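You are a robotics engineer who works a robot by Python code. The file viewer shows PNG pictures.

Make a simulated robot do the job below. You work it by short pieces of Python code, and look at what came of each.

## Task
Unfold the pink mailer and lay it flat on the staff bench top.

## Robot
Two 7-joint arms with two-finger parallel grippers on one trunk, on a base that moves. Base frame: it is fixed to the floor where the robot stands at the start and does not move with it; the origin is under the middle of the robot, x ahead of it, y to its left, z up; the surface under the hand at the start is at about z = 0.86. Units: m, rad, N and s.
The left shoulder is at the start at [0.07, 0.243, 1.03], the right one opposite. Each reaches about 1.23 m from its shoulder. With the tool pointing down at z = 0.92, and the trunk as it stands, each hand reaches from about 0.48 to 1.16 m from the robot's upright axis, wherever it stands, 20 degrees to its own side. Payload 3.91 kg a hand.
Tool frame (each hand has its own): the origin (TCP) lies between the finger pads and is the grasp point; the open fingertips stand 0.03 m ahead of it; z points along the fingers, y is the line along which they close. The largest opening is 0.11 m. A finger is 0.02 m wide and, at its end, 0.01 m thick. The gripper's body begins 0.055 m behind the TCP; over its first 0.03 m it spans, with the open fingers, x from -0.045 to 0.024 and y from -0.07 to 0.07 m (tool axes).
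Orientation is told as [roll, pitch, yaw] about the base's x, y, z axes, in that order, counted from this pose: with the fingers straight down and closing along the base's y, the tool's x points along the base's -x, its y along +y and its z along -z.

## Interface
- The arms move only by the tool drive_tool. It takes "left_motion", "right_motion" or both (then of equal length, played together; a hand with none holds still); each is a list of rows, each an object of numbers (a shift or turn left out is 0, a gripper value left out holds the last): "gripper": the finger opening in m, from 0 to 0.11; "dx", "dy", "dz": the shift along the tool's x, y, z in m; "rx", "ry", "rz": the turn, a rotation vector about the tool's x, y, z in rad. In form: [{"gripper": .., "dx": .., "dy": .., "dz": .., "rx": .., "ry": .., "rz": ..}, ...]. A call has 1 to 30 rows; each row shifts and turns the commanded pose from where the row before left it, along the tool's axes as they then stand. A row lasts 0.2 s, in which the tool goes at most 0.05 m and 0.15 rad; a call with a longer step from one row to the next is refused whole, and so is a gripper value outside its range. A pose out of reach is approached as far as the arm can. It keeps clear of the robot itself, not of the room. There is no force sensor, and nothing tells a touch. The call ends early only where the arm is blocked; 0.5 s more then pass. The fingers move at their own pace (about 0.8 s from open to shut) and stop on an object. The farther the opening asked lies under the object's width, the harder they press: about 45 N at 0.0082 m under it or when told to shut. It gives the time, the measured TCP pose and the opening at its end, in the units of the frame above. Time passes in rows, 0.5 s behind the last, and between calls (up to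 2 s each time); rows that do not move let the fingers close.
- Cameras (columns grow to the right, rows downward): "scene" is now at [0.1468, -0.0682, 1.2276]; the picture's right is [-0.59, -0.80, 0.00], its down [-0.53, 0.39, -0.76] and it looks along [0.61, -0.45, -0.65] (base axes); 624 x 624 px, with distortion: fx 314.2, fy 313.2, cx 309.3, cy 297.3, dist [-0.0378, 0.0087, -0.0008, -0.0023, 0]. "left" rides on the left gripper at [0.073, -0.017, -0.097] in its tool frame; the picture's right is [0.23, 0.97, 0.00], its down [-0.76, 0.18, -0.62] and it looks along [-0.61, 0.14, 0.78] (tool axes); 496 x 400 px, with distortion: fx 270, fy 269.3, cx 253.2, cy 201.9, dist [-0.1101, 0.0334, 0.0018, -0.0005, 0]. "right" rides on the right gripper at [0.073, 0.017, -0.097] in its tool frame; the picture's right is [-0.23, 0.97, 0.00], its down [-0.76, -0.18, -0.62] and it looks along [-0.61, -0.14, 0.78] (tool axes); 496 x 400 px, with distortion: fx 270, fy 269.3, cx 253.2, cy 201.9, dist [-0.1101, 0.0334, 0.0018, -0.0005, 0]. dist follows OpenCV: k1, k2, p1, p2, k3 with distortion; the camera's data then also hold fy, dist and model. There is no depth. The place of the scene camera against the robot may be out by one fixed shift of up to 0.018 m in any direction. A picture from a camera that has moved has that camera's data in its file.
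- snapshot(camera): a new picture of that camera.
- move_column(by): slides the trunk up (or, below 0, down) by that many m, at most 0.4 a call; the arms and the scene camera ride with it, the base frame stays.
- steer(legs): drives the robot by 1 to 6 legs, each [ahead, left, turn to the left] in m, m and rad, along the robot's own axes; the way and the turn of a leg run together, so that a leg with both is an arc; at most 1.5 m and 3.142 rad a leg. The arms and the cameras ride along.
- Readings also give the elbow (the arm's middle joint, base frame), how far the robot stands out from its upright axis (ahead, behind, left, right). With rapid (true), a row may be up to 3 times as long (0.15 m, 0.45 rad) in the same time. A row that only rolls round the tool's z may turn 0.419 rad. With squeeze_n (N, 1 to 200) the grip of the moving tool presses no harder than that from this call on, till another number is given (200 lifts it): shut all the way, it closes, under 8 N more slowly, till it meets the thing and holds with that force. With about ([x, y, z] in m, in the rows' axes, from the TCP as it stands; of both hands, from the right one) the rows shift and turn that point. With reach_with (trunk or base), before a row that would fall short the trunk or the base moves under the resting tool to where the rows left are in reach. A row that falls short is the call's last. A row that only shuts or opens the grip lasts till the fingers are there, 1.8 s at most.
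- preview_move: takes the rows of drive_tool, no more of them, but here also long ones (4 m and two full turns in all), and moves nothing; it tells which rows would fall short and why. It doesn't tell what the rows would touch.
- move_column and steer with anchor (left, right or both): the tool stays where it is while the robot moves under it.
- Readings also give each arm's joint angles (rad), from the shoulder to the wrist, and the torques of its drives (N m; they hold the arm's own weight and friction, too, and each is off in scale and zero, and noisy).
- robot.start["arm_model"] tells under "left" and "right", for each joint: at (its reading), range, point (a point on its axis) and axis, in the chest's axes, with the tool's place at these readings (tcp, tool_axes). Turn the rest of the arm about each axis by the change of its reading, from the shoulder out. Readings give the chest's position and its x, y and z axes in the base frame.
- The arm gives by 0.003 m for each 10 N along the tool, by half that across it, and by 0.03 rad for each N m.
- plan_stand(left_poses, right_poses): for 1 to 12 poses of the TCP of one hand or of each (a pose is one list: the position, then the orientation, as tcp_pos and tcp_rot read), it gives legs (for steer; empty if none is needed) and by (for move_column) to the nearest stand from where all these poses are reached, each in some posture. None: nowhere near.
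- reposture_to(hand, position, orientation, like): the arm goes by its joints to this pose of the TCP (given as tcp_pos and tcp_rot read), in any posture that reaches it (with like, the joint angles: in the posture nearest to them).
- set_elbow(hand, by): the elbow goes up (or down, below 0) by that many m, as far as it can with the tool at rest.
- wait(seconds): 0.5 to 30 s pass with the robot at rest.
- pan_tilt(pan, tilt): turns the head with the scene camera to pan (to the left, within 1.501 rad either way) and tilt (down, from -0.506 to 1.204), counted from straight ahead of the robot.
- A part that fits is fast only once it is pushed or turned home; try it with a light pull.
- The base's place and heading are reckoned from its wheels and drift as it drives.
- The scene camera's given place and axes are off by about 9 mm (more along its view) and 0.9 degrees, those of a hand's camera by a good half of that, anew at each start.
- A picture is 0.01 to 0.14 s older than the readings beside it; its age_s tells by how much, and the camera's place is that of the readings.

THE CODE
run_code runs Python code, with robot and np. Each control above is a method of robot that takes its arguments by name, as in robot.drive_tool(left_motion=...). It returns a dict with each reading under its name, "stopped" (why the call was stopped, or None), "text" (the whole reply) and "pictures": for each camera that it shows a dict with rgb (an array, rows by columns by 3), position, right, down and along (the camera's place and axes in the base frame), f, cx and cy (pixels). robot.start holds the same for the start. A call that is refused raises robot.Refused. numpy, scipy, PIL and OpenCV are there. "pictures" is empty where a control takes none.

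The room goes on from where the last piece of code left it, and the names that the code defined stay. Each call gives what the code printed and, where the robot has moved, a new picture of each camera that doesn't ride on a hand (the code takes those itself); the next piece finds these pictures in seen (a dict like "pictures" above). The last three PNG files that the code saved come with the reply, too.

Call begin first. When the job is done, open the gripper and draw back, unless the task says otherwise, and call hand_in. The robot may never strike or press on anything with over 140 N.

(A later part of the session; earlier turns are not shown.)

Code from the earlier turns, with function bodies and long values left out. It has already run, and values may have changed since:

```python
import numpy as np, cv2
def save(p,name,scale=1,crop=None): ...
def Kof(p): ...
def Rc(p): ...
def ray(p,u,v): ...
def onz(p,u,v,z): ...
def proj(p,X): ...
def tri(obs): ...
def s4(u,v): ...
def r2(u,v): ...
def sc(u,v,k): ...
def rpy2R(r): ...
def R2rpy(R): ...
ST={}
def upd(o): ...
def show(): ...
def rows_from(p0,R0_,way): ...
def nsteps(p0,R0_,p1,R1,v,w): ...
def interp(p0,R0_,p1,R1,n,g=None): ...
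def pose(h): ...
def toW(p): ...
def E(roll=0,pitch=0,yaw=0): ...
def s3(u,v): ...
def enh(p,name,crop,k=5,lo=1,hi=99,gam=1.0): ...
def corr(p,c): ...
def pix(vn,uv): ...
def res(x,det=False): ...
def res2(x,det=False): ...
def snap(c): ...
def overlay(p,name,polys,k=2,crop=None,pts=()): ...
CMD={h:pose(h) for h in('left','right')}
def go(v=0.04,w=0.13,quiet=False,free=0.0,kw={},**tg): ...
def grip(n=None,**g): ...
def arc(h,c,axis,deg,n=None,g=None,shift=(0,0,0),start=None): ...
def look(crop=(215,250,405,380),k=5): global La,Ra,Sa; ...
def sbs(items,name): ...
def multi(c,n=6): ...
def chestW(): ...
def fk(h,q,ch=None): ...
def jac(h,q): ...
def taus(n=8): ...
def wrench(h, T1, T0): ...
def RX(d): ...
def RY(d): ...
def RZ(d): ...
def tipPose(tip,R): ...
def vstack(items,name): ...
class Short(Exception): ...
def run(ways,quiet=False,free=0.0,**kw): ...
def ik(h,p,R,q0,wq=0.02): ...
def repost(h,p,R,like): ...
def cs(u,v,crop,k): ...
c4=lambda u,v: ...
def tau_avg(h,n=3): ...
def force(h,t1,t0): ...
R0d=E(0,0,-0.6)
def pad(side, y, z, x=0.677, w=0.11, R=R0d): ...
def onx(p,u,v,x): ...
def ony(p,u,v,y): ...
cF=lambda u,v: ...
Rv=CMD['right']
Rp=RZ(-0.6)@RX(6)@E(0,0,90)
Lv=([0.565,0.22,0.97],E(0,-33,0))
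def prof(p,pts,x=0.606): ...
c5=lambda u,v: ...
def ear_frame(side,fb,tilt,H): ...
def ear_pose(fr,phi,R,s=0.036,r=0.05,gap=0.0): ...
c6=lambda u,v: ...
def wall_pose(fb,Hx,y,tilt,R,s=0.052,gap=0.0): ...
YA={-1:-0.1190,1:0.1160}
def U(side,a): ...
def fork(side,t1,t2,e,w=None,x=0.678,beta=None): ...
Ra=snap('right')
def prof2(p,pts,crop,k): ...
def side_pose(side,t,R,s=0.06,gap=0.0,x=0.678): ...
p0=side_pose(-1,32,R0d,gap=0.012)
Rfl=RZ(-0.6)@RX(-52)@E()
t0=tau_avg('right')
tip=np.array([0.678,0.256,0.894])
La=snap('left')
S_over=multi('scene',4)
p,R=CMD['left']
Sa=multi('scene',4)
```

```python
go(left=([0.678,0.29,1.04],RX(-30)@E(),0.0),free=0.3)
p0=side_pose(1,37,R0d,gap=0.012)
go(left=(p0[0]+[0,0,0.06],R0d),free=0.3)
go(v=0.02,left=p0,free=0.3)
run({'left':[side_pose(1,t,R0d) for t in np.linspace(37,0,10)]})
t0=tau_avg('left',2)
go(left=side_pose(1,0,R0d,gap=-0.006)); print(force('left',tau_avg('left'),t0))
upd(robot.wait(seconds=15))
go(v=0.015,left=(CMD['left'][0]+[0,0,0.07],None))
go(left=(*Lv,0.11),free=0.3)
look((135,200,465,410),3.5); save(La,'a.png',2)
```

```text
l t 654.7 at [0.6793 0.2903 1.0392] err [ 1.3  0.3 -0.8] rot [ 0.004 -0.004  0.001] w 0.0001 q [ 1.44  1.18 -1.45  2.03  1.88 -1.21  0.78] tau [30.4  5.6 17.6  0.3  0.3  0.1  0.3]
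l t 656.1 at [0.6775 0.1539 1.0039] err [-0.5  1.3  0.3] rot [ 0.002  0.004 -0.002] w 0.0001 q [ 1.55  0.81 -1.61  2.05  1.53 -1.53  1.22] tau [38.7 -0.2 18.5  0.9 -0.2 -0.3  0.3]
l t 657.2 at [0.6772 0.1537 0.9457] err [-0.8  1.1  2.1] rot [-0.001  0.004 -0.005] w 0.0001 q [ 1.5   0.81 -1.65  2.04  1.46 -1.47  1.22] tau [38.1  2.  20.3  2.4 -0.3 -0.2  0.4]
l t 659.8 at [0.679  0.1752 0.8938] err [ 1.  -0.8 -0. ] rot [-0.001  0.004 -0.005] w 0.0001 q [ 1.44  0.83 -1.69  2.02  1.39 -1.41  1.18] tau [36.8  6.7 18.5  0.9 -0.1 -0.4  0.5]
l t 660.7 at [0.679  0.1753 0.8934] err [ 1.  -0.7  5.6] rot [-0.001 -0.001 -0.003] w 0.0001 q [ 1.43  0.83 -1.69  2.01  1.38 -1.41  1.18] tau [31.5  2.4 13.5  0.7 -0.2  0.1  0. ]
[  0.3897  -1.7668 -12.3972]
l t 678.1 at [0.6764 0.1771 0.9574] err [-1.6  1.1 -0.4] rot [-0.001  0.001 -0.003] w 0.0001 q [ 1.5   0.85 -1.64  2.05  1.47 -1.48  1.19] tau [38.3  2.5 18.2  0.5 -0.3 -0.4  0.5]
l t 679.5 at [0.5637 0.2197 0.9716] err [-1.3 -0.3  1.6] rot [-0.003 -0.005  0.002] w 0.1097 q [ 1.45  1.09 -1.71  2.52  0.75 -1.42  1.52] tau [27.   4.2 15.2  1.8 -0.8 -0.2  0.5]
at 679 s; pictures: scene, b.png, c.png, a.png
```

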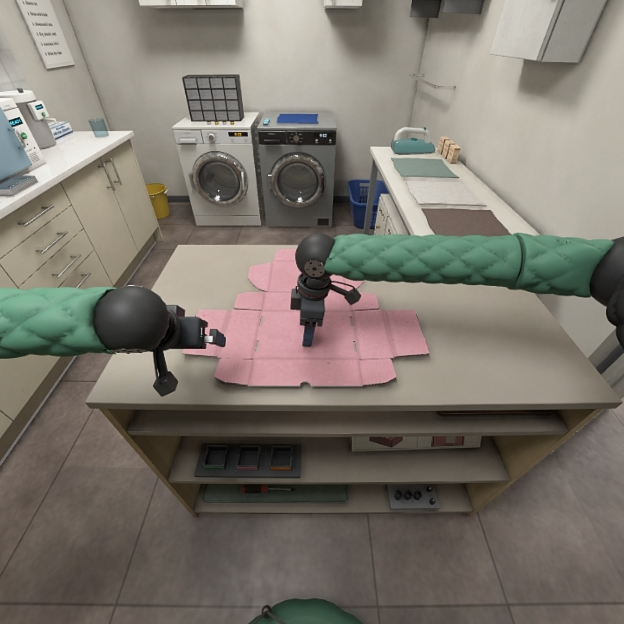

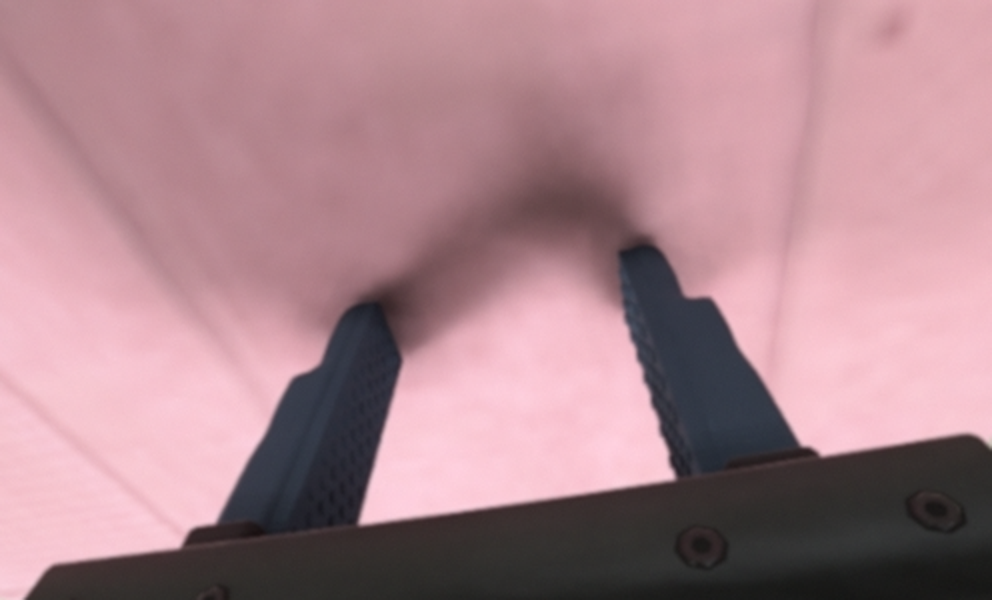

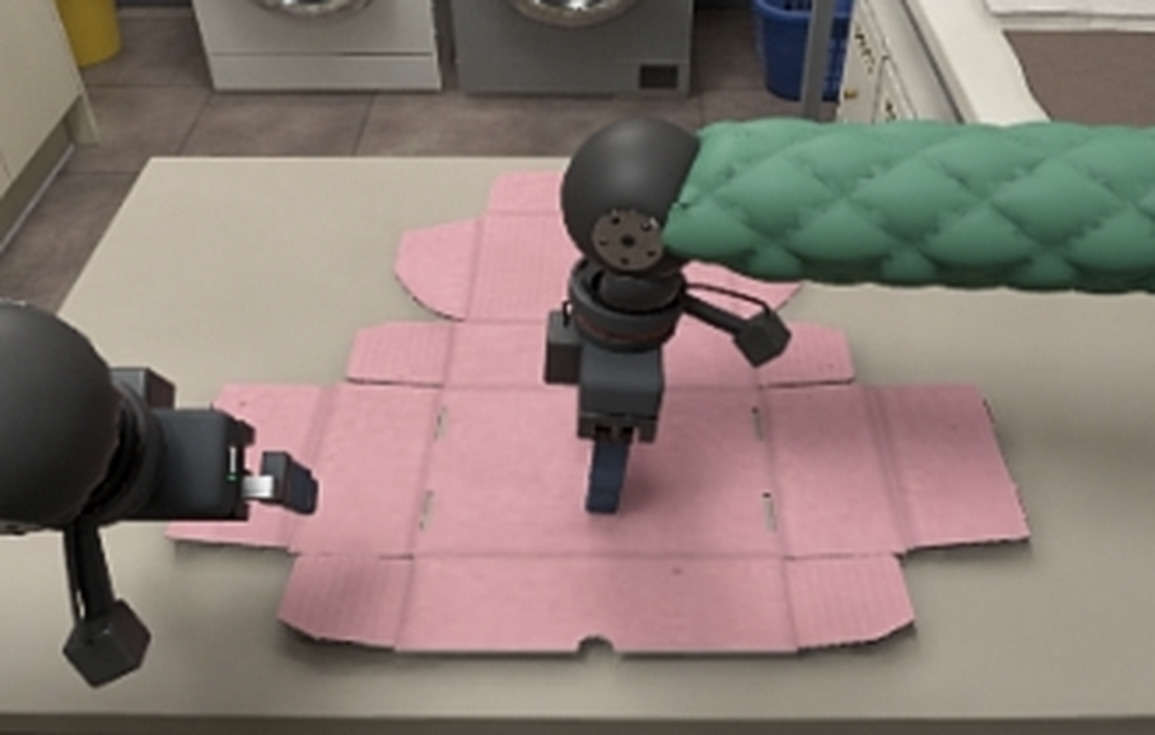

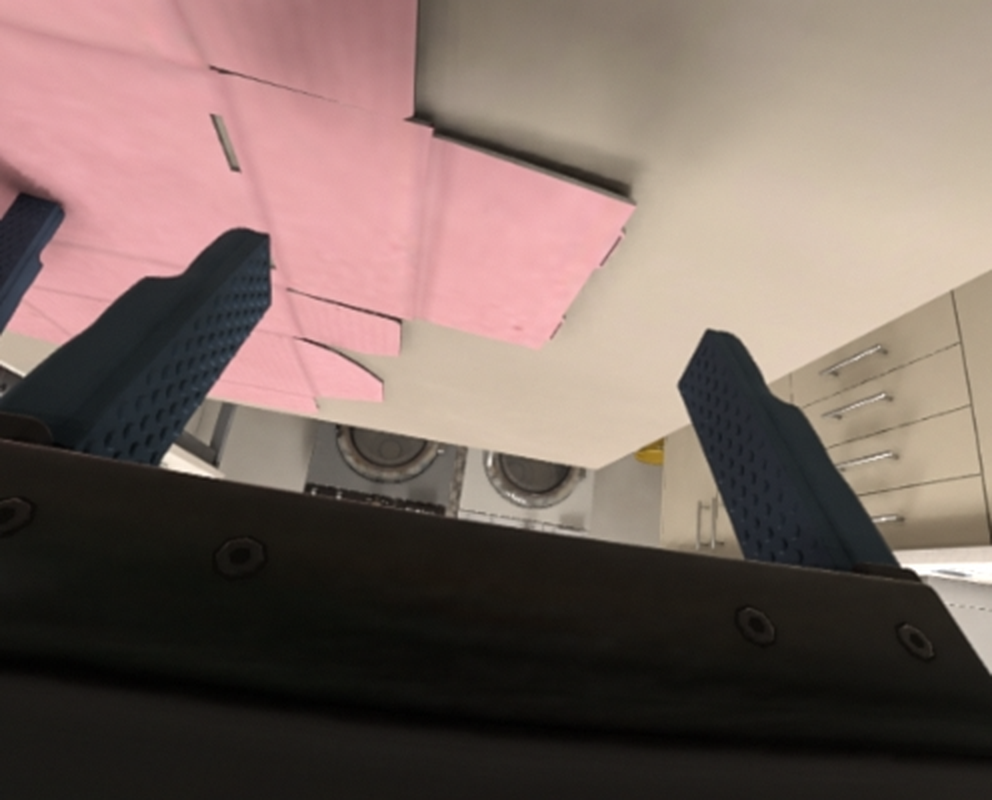

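```python
prof(La,[(211,69),(433,127),(446,138),(635,205)],x=0.606)
go(v=0.02,right=([0.675,-0.012,0.97],None),left=([0.6,0.2,0.99],E(0,-15,0)))
go(right=([0.66,-0.135,0.97],R0d,0.055),left=([0.62,0.135,0.97],R0d,0.055),free=0.3)
def press2(x,yl,yr,hold=20):
    go(left=([x,yl,0.95],R0d),right=([x,yr,0.95],R0d),free=0.3,quiet=True)
    go(v=0.015,left=([x,yl,0.905],R0d),right=([x,yr,0.905],R0d),quiet=True)
    T0={h:np.array(ST[h+'_joint torques']) for h in CMD}
    go(v=0.006,left=([x,yl,0.8875],R0d),right=([x,yr,0.8875],R0d))
    print([force(h,np.array(ST[h+'_joint torques']),T0[h]) for h in CMD])
    upd(robot.wait(seconds=hold)); s=snap('scene')
    go(v=0.012,left=([x,yl,0.95],R0d),right=([x,yr,0.95],R0d),quiet=True)
    return s
s1=press2(0.562,0.132,-0.136)
s2=press2(0.795,0.130,-0.138)
s3_=press2(0.678,0.212,-0.218)
go(left=([0.58,0.36,1.1],R0d,0.11),right=([0.58,-0.36,1.1],R0d,0.11),free=0.3)
Sa=multi('scene',4); save(Sa,'c.png',4,(165,230,455,410)); save(s1,'a.png',3,(165,200,455,410))
```

```text
[[0.606  0.1154 0.8606]
 [0.606  0.1931 0.8649]
 [0.606  0.1983 0.8684]
 [0.606  0.2675 0.8771]]
angles [3.2, 34.1, 7.1]
r t 680.9 at [ 0.6762 -0.0111  0.9699] err [ 1.2  0.9 -0.1] rot [-0.002  0.002  0.005] w 0.0596 q [ 1.46  0.6  -1.58  1.98  1.47 -1.44 -0.18] tau [37.9  1.6 13.2  0.4 -0.1 -0.1 -0.1]
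l t 680.9 at [0.6    0.1999 0.9883] err [ 0.  -0.1 -1.7] rot [ 0.001 -0.003  0.002] w 0.1097 q [ 1.53  0.99 -1.66  2.34  1.2  -1.44  1.38] tau [32.4  2.1 18.5  1.6 -0.6 -0.1  0.6]
r t 684.6 at [ 0.6599 -0.1361  0.9694] err [-0.1 -1.1 -0.6] rot [0.007 0.003 0.   ] w 0.0548 q [ 1.45  0.8  -1.56  2.08  1.46 -1.54  1.29] tau [34.8  4.  12.6  0.8 -0.1 -0.2 -0.1]
l t 684.6 at [0.6201 0.1348 0.9677] err [ 0.1 -0.2 -2.3] rot [-0.001 -0.003 -0.004] w 0.0555 q [ 1.51  0.82 -1.64  2.17  1.46 -1.5   1.34] tau [35.4  3.1 18.4  0.7 -0.1 -0.4  0.4]
l t 687.7 at [0.5618 0.133  0.8932] err [-0.2  1.   5.7] rot [-0.001 -0.007 -0.002] w 0.0555 q [ 1.39  0.83 -1.7   2.25  1.29 -1.44  1.43] tau [27.4  3.8 12.2  2.1  0.   0.   0.4]
r t 687.7 at [ 0.5621 -0.1375  0.8935] err [ 0.1 -1.5  6. ] rot [-0.    -0.004 -0.002] w 0.0548 q [ 1.32  0.85 -1.62  2.25  1.28 -1.49  1.43] tau [22.8  5.8  6.3  2.2  0.3  0.1 -0.2]
[array([  0.0405,  -2.79  , -13.5389]), array([ -1.0869,   1.8396, -13.6103])]
l t 714.5 at [0.7939 0.1304 0.8937] err [-1.1  0.4  6.2] rot [-0.001 -0.002  0.   ] w 0.0555 q [ 1.42  0.66 -1.64  1.71  1.42 -1.43  1.06] tau [36.7  3.7 16.4  2.3  0.2 -0.2 -0.2]
r t 714.5 at [ 0.7951 -0.1389  0.8925] err [ 0.1 -0.9  5. ] rot [-0.    -0.004 -0.002] w 0.0548 q [ 1.35  0.68 -1.55  1.72  1.37 -1.48  1.06] tau [33.7  3.3 10.2  1.9  0.2  0.  -0.2]
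[array([-1.5274, -2.5685, -5.8472]), array([-0.0208,  2.2343, -8.1517])]
l t 741.2 at [0.678  0.2131 0.8926] err [0.  1.1 5.1] rot [-0.003 -0.002  0.   ] w 0.0555 q [ 1.39  0.9  -1.63  2.02  1.37 -1.43  1.12] tau [30.4  6.  12.1  2.2  0.4 -0.3  0.3]
r t 741.2 at [ 0.68   -0.2183  0.8934] err [ 2.  -0.3  5.9] rot [ 0.001 -0.005 -0.001] w 0.0548 q [ 1.32  0.92 -1.54  2.03  1.34 -1.48  1.13] tau [24.9 11.   7.3  1.7  0.2 -0.7 -0.2]
[array([ -0.8708,   1.5369, -11.653 ]), array([-2.9254, -3.0783, -9.7989])]
l t 765.3 at [0.5763 0.3611 1.1011] err [-3.7  1.1  1.1] rot [-0.003 -0.001  0.004] w 0.1095 q [ 1.61  1.28 -1.47  2.25  1.66 -1.67  0.97] tau [26.2 -0.6 17.5 -2.9 -0.3 -0.4  0.5]
r t 765.3 at [ 0.5735 -0.3598  1.0995] err [-6.5  0.2 -0.5] rot [ 0.002 -0.004 -0.002] w 0.1099 q [ 1.52  1.29 -1.37  2.26  1.65 -1.69  0.99] tau [22.3  3.2 11.6 -1.8 -0.  -0.2 -0.1]
at 765 s; pictures: scene, c.png, a.png
```

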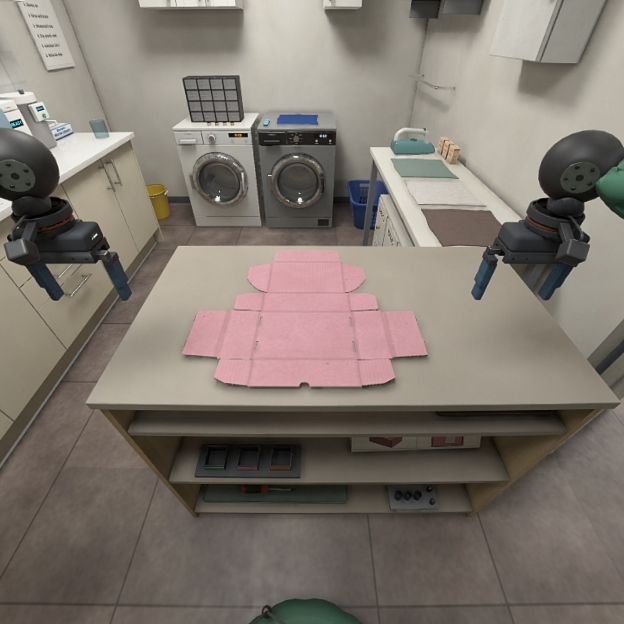

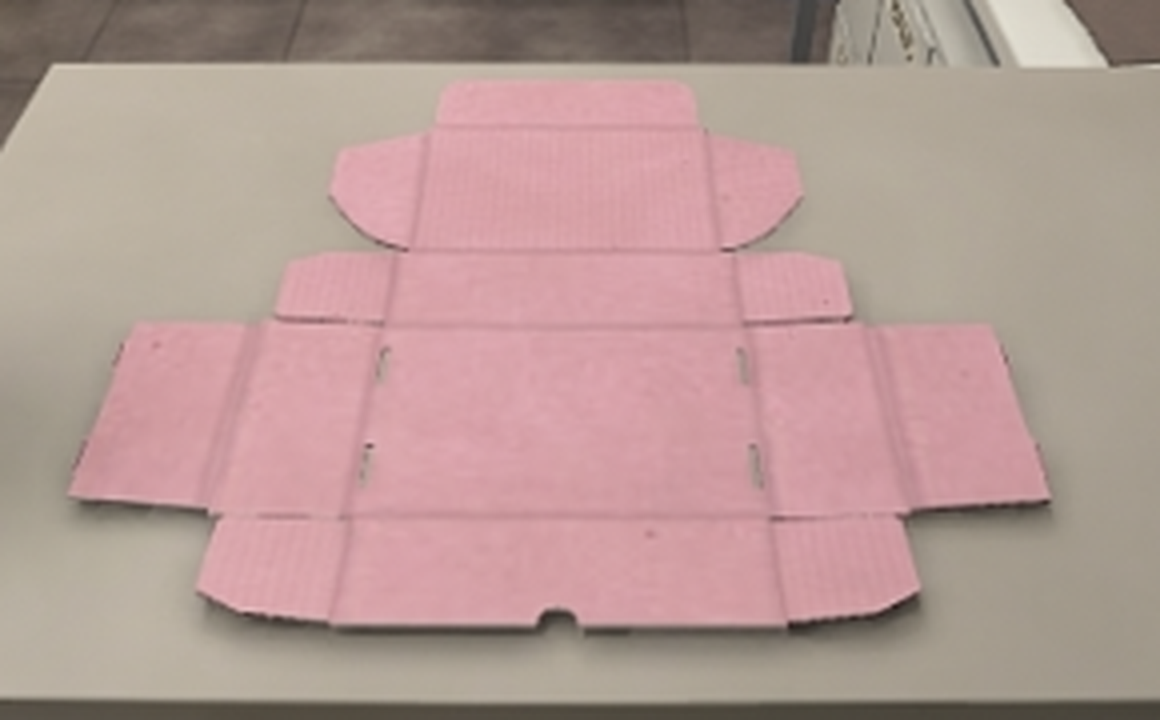

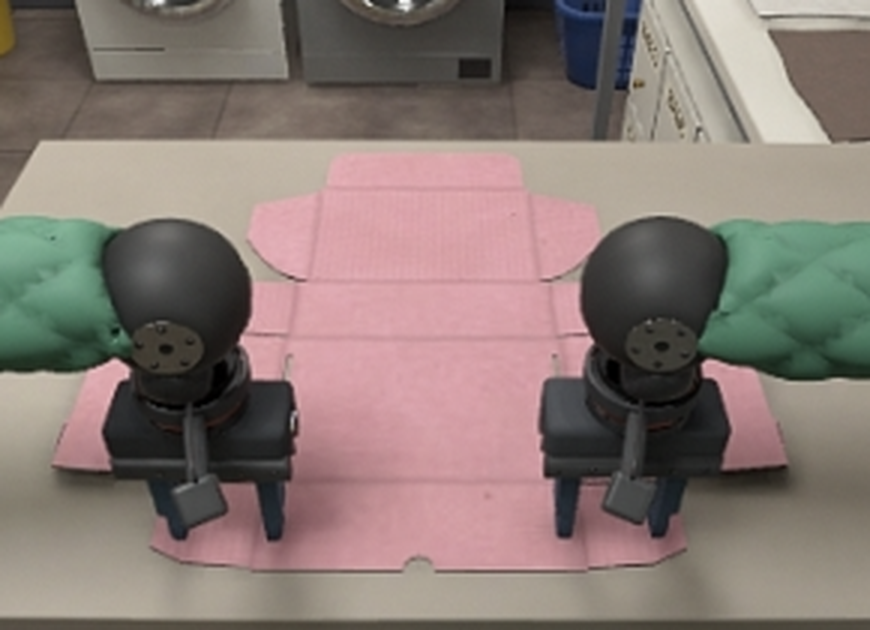

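```python
upd(robot.wait(seconds=30))
go(left=([0.66,0.31,0.95],RX(-38)@E(0,0,-80)),right=([0.66,-0.31,0.95],RX(38)@E(0,0,80)),free=0.3)
La=multi('left',3);Ra=multi('right',3);Sa=multi('scene',4)
save(La,'a.png',2.5,(0,0,496,260));save(Ra,'b.png',2.5,(0,0,496,260));save(Sa,'c.png',4,(165,230,455,410))
```

```text
l t 798.9 at [0.6614 0.3103 0.948 ] err [ 1.4  0.3 -2. ] rot [ 0.001 -0.004  0.002] w 0.1095 q [ 1.26  1.24 -1.47  2.    1.94 -1.01 -0.82] tau [26.5 11.6 17.2 -0.1  0.3 -0.1  0.3]
r t 798.9 at [ 0.6628 -0.3112  0.9485] err [ 2.8 -1.2 -1.5] rot [ 0.001 -0.     0.004] w 0.1099 q [ 1.2   1.24 -1.39  2.    1.93 -1.04 -0.83] tau [24.6 16.9 13.1  2.2  0.3  0.1 -0. ]
at 799 s; pictures: scene, a.png, b.png, c.png
```

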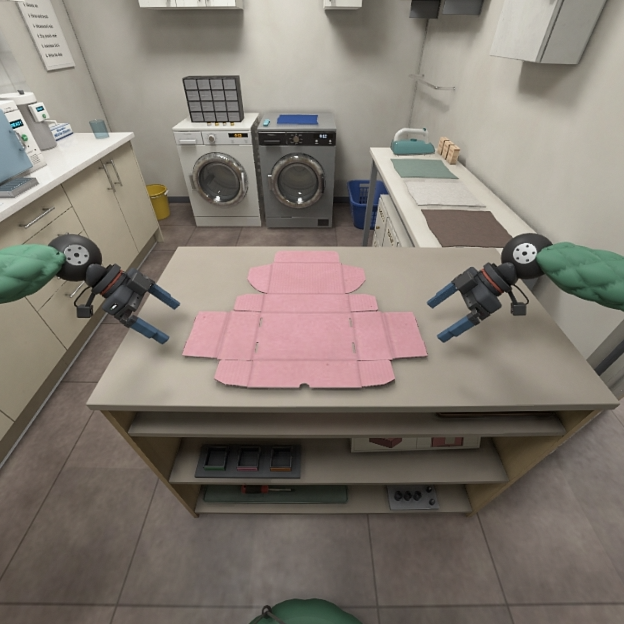

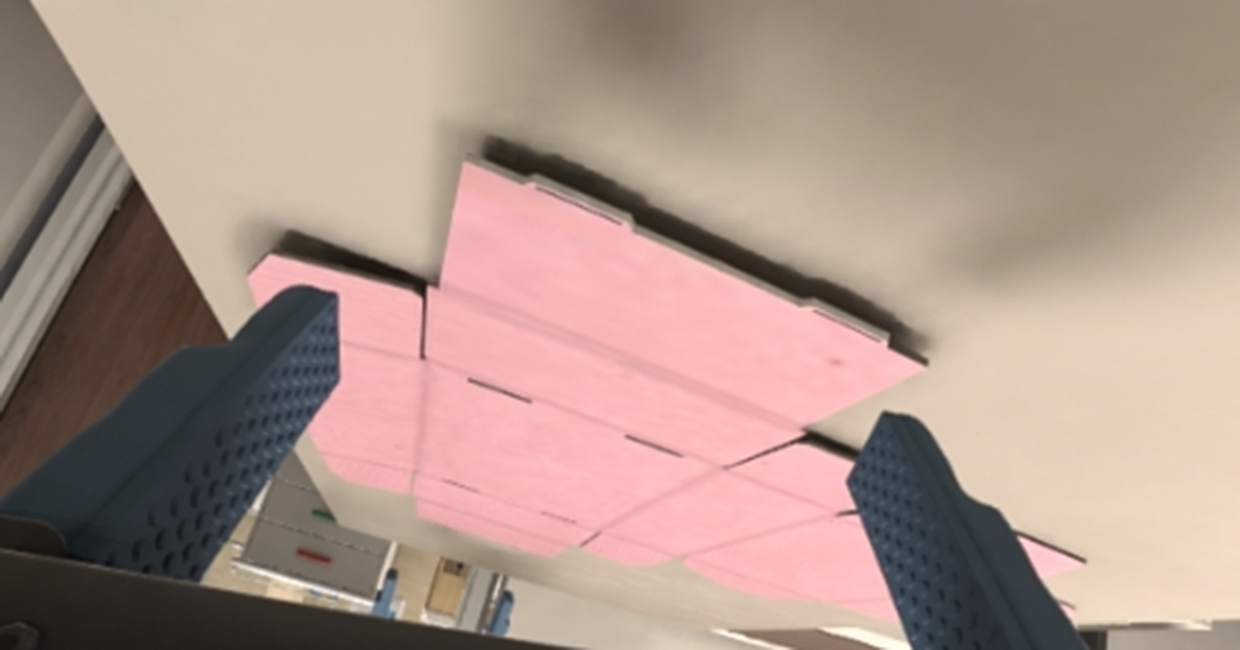

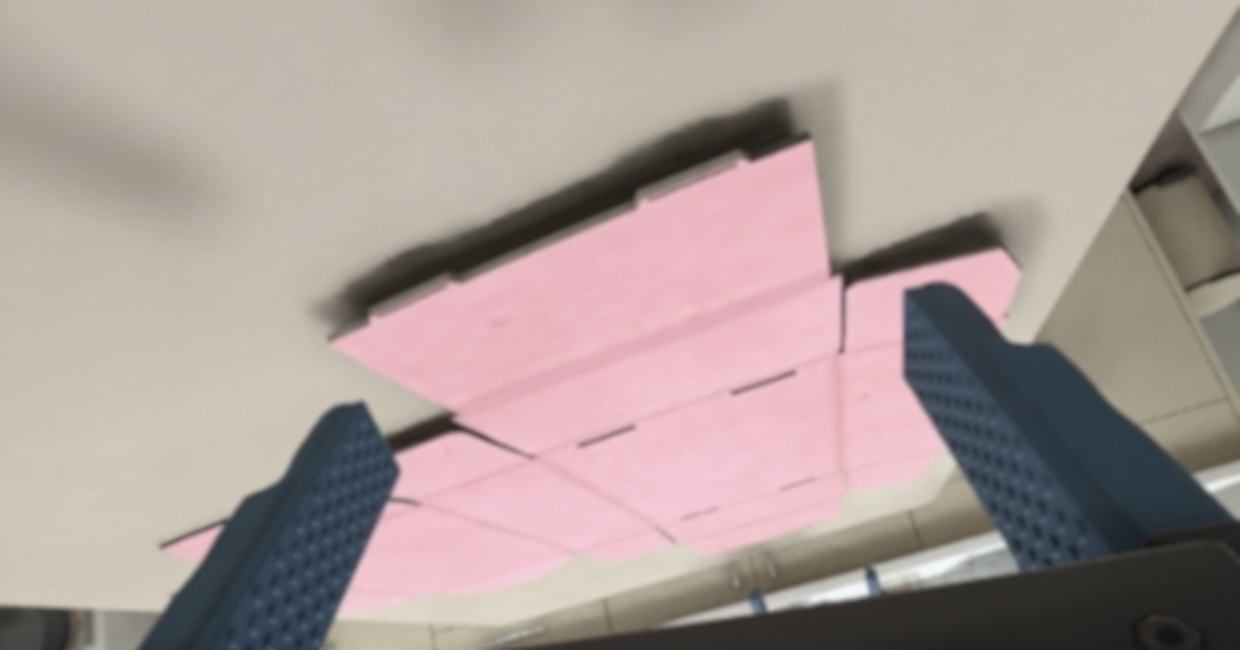

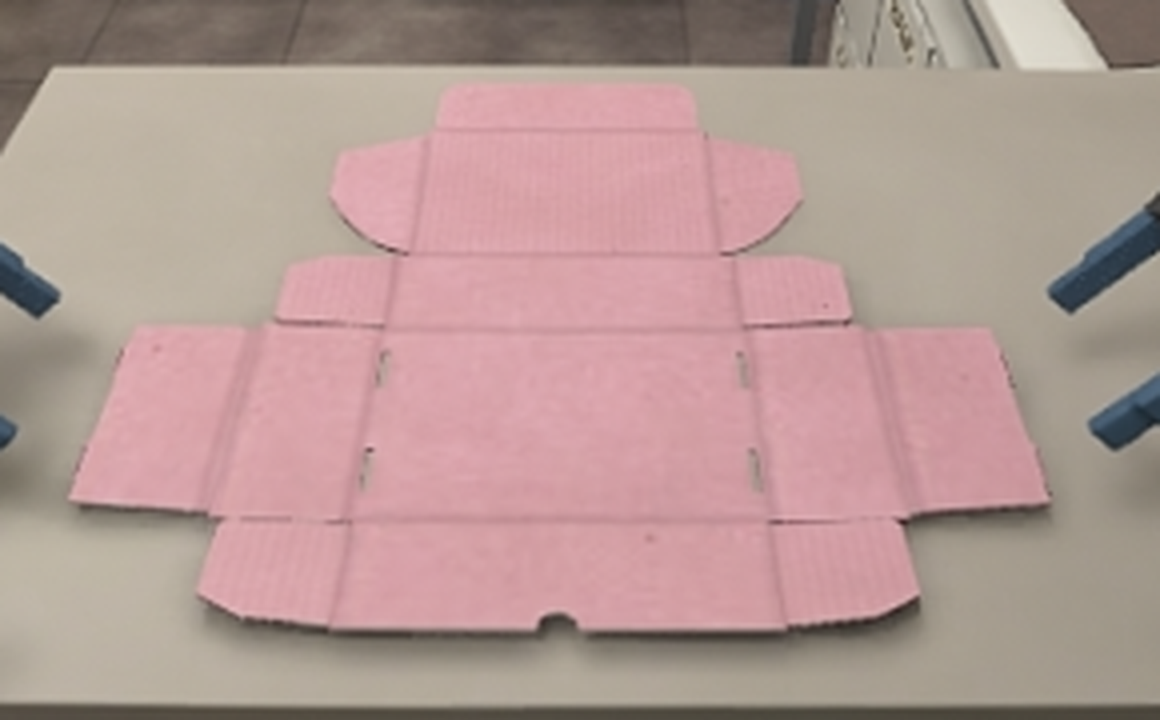

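```python
cS=lambda u,v: cs(u,v,(165,230),4); cH=lambda u,v: cs(u,v,(0,0),2.5)
for n,s_,p,h_ in [('L end front',(69,499),La,(465,162)),('L end back',(137,326),La,(926,365)),('L front ear',(198,594),La,(269,254)),('L back ear',(277,319),La,(803,440)),('L wing',(337,154),La,(1084,562)),('L floor corner',(351,521),La,(424,358)),
                  ('R end front',(1050,503),Ra,(811,140)),('R end back',(990,328),Ra,(329,340)),('R front ear',(920,595),Ra,(1002,249)),('R back ear',(851,319),Ra,(458,431)),('R wing',(795,156),Ra,(161,547)),('R floor corner',(769,521),Ra,(842,351))]:
    X,e=tri([(Sa,*cS(*s_)),(p,*cH(*h_))]); print(n,X,'top above bench mm',round((X[2]-0.8605)*1000,1),e)
print('far end',onz(Sa,*cS(565,83),0.863),'bench far edge',onz(Sa,*cS(565,68),0.8605),'near end',onz(Sa,*cS(450,630),0.869),'bench near edge',onz(Sa,*cS(450,704),0.8605))
```

```text
L end front [0.6154 0.2705 0.871 ] top above bench mm 10.5 [array([-0.,  0.]), array([ 0., -0.])]
L end back [0.7548 0.2681 0.8701] top above bench mm 9.6 [array([-0. ,  0.2]), array([0.3, 0.6])]
L front ear [0.552  0.1851 0.8722] top above bench mm 11.7 [array([-0.,  0.]), array([0., 0.])]
L back ear [0.7652 0.1814 0.8658] top above bench mm 5.3 [array([-0. ,  0.2]), array([0.2, 0.4])]
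L wing [0.9496 0.1677 0.8636] top above bench mm 3.1 [array([0. , 0.2]), array([0.2, 0.3])]
L floor corner [0.6055 0.1142 0.8625] top above bench mm 2.0 [array([-0.1,  0.2]), array([0.2, 0.3])]
R end front [ 0.6096 -0.2733  0.869 ] top above bench mm 8.5 [array([-0.3, -0.4]), array([ 1.1, -1.6])]
R end back [ 0.7494 -0.2757  0.8694] top above bench mm 8.9 [array([ 0. , -0.1]), array([ 0.1, -0.2])]
R front ear [ 0.5485 -0.1869  0.8717] top above bench mm 11.2 [array([-0.2, -0.3]), array([ 0.6, -0.7])]
R back ear [ 0.7611 -0.1885  0.8673] top above bench mm 6.8 [array([ 0. , -0.1]), array([ 0.1, -0.2])]
R wing [ 0.9472 -0.179   0.8618] top above bench mm 1.3 [array([0., 0.]), array([-0.,  0.])]
R floor corner [ 0.604  -0.1169  0.8611] top above bench mm 0.6 [array([0.1, 0.3]), array([-0.3,  0.5])]
far end [ 1.0485 -0.0047  0.863 ] bench far edge [ 1.0755 -0.0047  0.8605] near end [0.5319 0.0542 0.869 ] bench near edge [0.4957 0.0524 0.8605]
at 799 s; pictures: none, as the robot has not moved
```

```python
go(left=([0.64,0.25,1.0],E(0,-10,0)),right=([0.64,-0.25,1.0],E(0,-10,0)),free=0.3)
go(v=0.025,left=([0.635,0.215,0.915],E(0,-42,0)),right=([0.635,-0.218,0.915],E(0,-42,0)),free=0.3)
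La=multi('left',5);Ra=multi('right',5)
for p,n,X in((La,'a.png',[0.608,0.196,0.863]),(Ra,'b.png',[0.604,-0.2,0.863])):
    u,v=np.round(proj(p,X)[0]).astype(int); crop=(u-50,max(0,v-35),u+50,max(0,v-35)+80); print(crop)
    overlay(p,n,[[np.array(X)+[0.012,-0.025,0],np.array(X)+[0.012,0.025,0]]],k=10,crop=crop)
```

```text
l t 801.8 at [0.6405 0.2512 1.001 ] err [0.5 1.2 1. ] rot [ 0.003  0.001 -0.   ] w 0.1095 q [ 1.46  1.05 -1.54  2.22  1.32 -1.48  1.18] tau [31.7  2.8 17.2 -0.8  0.  -0.   0.2]
r t 801.8 at [ 0.6415 -0.2497  1.0003] err [1.5 0.3 0.3] rot [-0.004 -0.004 -0.005] w 0.1099 q [ 1.38  1.06 -1.46  2.22  1.3  -1.52  1.17] tau [28.2  7.6 12.6  0.9 -0.2 -0.  -0.1]
l t 803.9 at [0.6358 0.2166 0.9149] err [ 0.8  1.6 -0.1] rot [ 0.001 -0.001 -0.001] w 0.1095 q [ 1.26  1.03 -1.66  2.36  0.46 -1.33  1.5 ] tau [29.8  6.8 16.5  4.8 -0.8 -0.3  0.3]
r t 803.9 at [ 0.6358 -0.2178  0.9146] err [ 0.8  0.2 -0.4] rot [ 0.006 -0.001  0.001] w 0.1099 q [ 1.18  1.05 -1.56  2.37  0.46 -1.34  1.46] tau [25.7 13.7 10.8  5.3 -0.8 -0.1 -0.2]
(np.int64(168), 0, np.int64(268), 80)
(np.int64(214), 0, np.int64(314), 80)
at 804 s; pictures: scene, a.png, b.png
```

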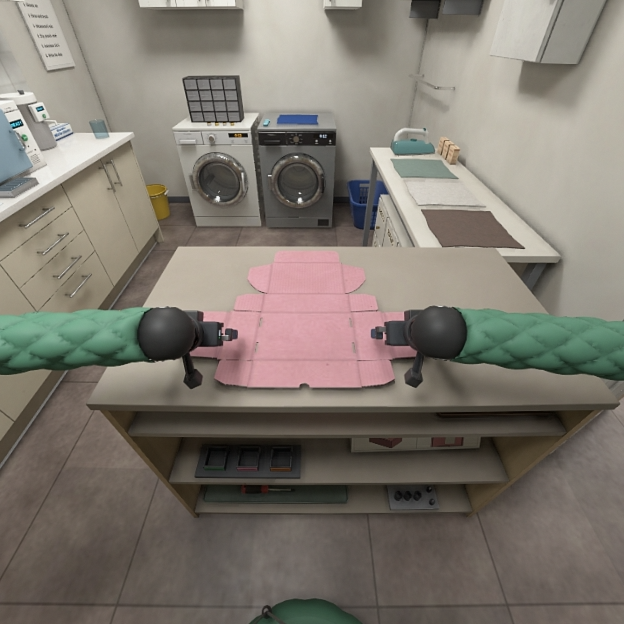

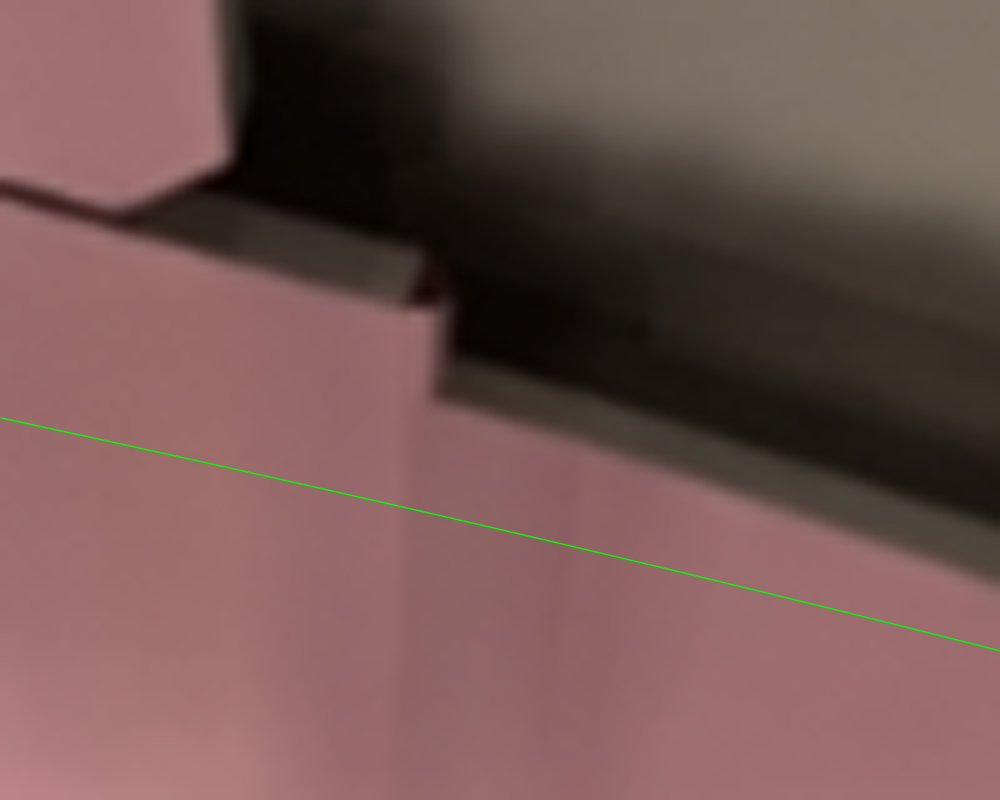

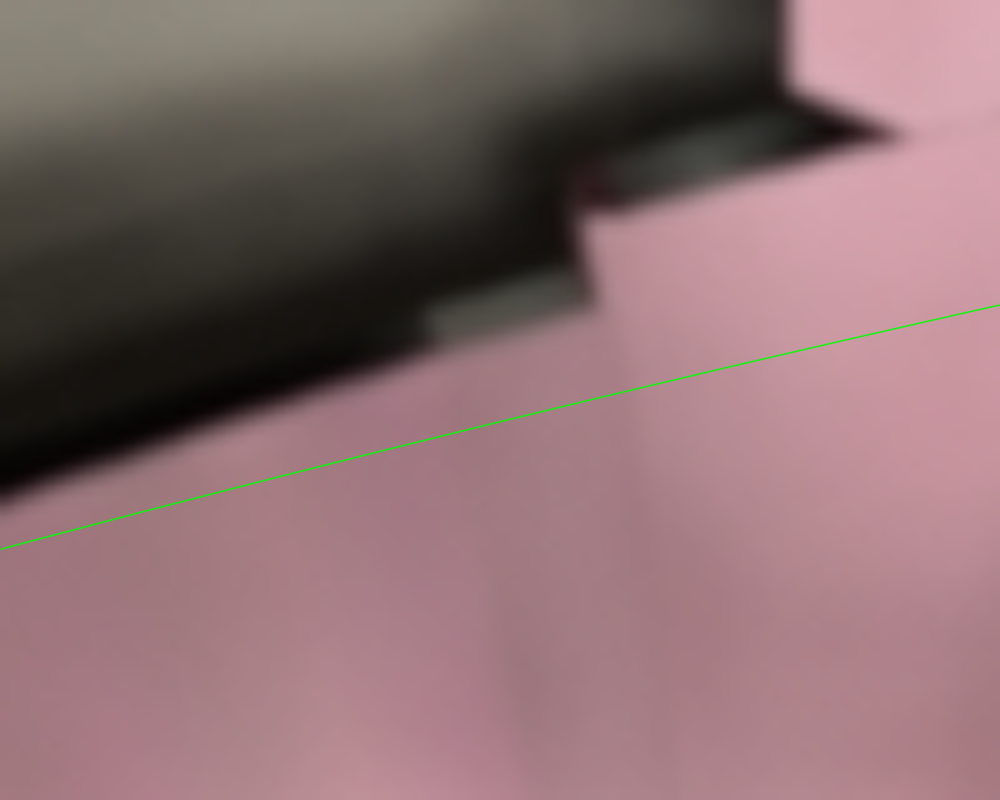

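```python
go(v=0.03,left=([0.63,0.24,1.02],E(0,-20,0),0.11),right=([0.63,-0.24,1.02],E(0,-20,0),0.11))
go(left=([0.56,0.34,1.2],E(),0.11),right=([0.56,-0.34,1.2],E(),0.11))
upd(robot.wait(seconds=10))
Sa=multi('scene',4); save(Sa,'c.png',3,(80,220,624,560))
```

```text
l t 805.2 at [0.6293 0.2401 1.0193] err [-0.7  0.1 -0.7] rot [-0.003  0.003 -0.   ] w 0.1095 q [ 1.48  1.07 -1.53  2.32  1.18 -1.45  1.26] tau [28.6  3.5 17.1  1.2 -0.5 -0.5  0.3]
r t 805.2 at [ 0.6296 -0.2393  1.0214] err [-0.4  0.7  1.4] rot [ 0.006 -0.001  0.   ] w 0.1099 q [ 1.4   1.08 -1.43  2.32  1.16 -1.49  1.24] tau [26.5  6.5 12.   0.4 -0.6 -0.1  0. ]
l t 806.8 at [0.561  0.3424 1.2005] err [1.  2.4 0.5] rot [-0.     0.003  0.002] w 0.1095 q [ 1.7   1.23 -1.35  2.25  1.82 -1.81  1.05] tau [23.3 -2.4 16.7 -2.5 -0.1 -0.4  0.2]
r t 806.8 at [ 0.5593 -0.3406  1.201 ] err [-0.7 -0.6  1. ] rot [0.003 0.    0.003] w 0.1099 q [ 1.64  1.24 -1.27  2.25  1.82 -1.83  1.05] tau [22.9 -1.2 11.1 -3.5 -0.2 -0.2  0. ]
at 817 s; pictures: scene, c.png
```

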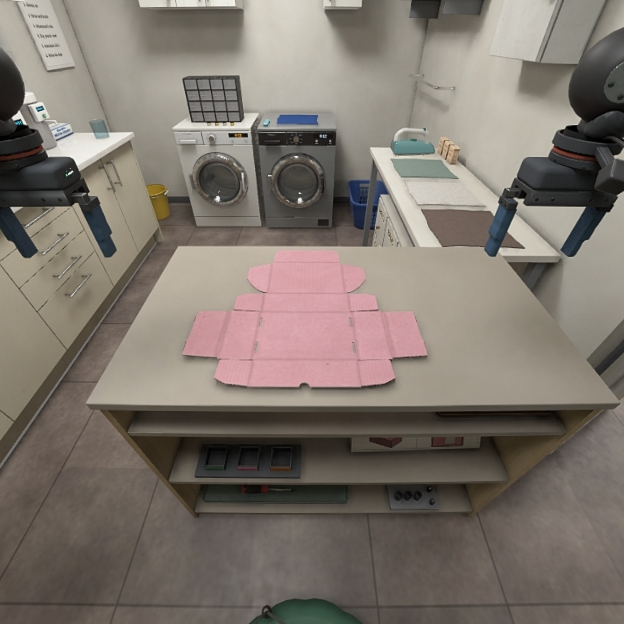

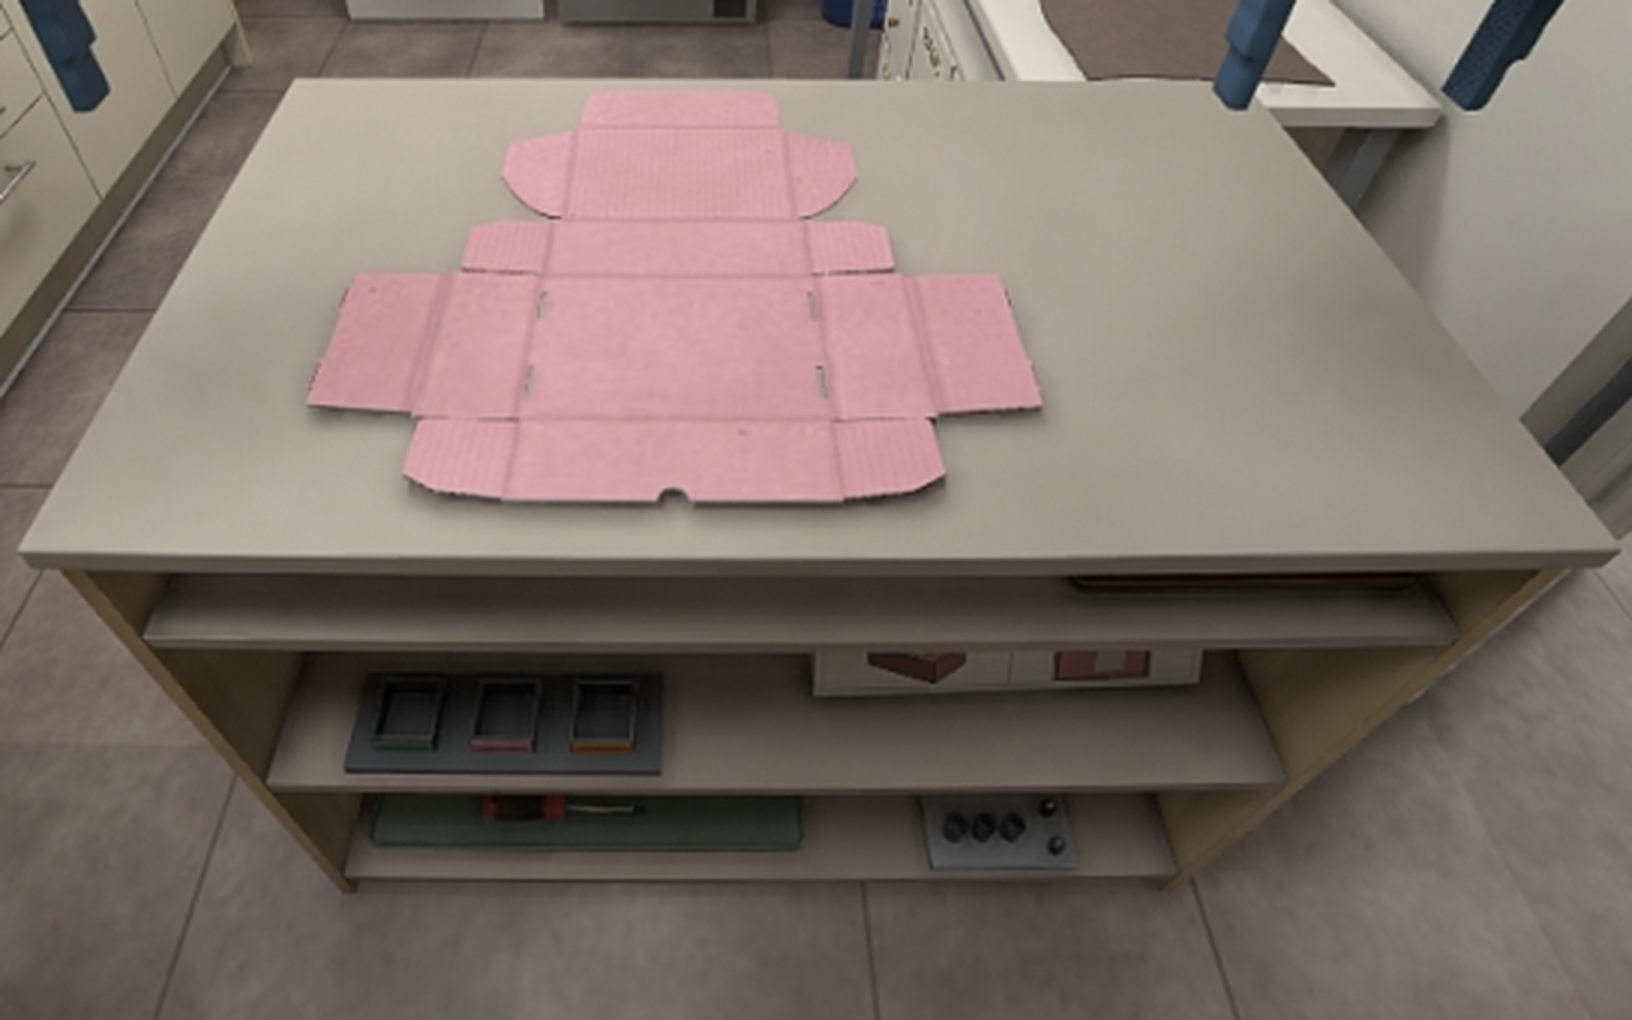

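Request:
hand_in()

```text
Handed in.
```

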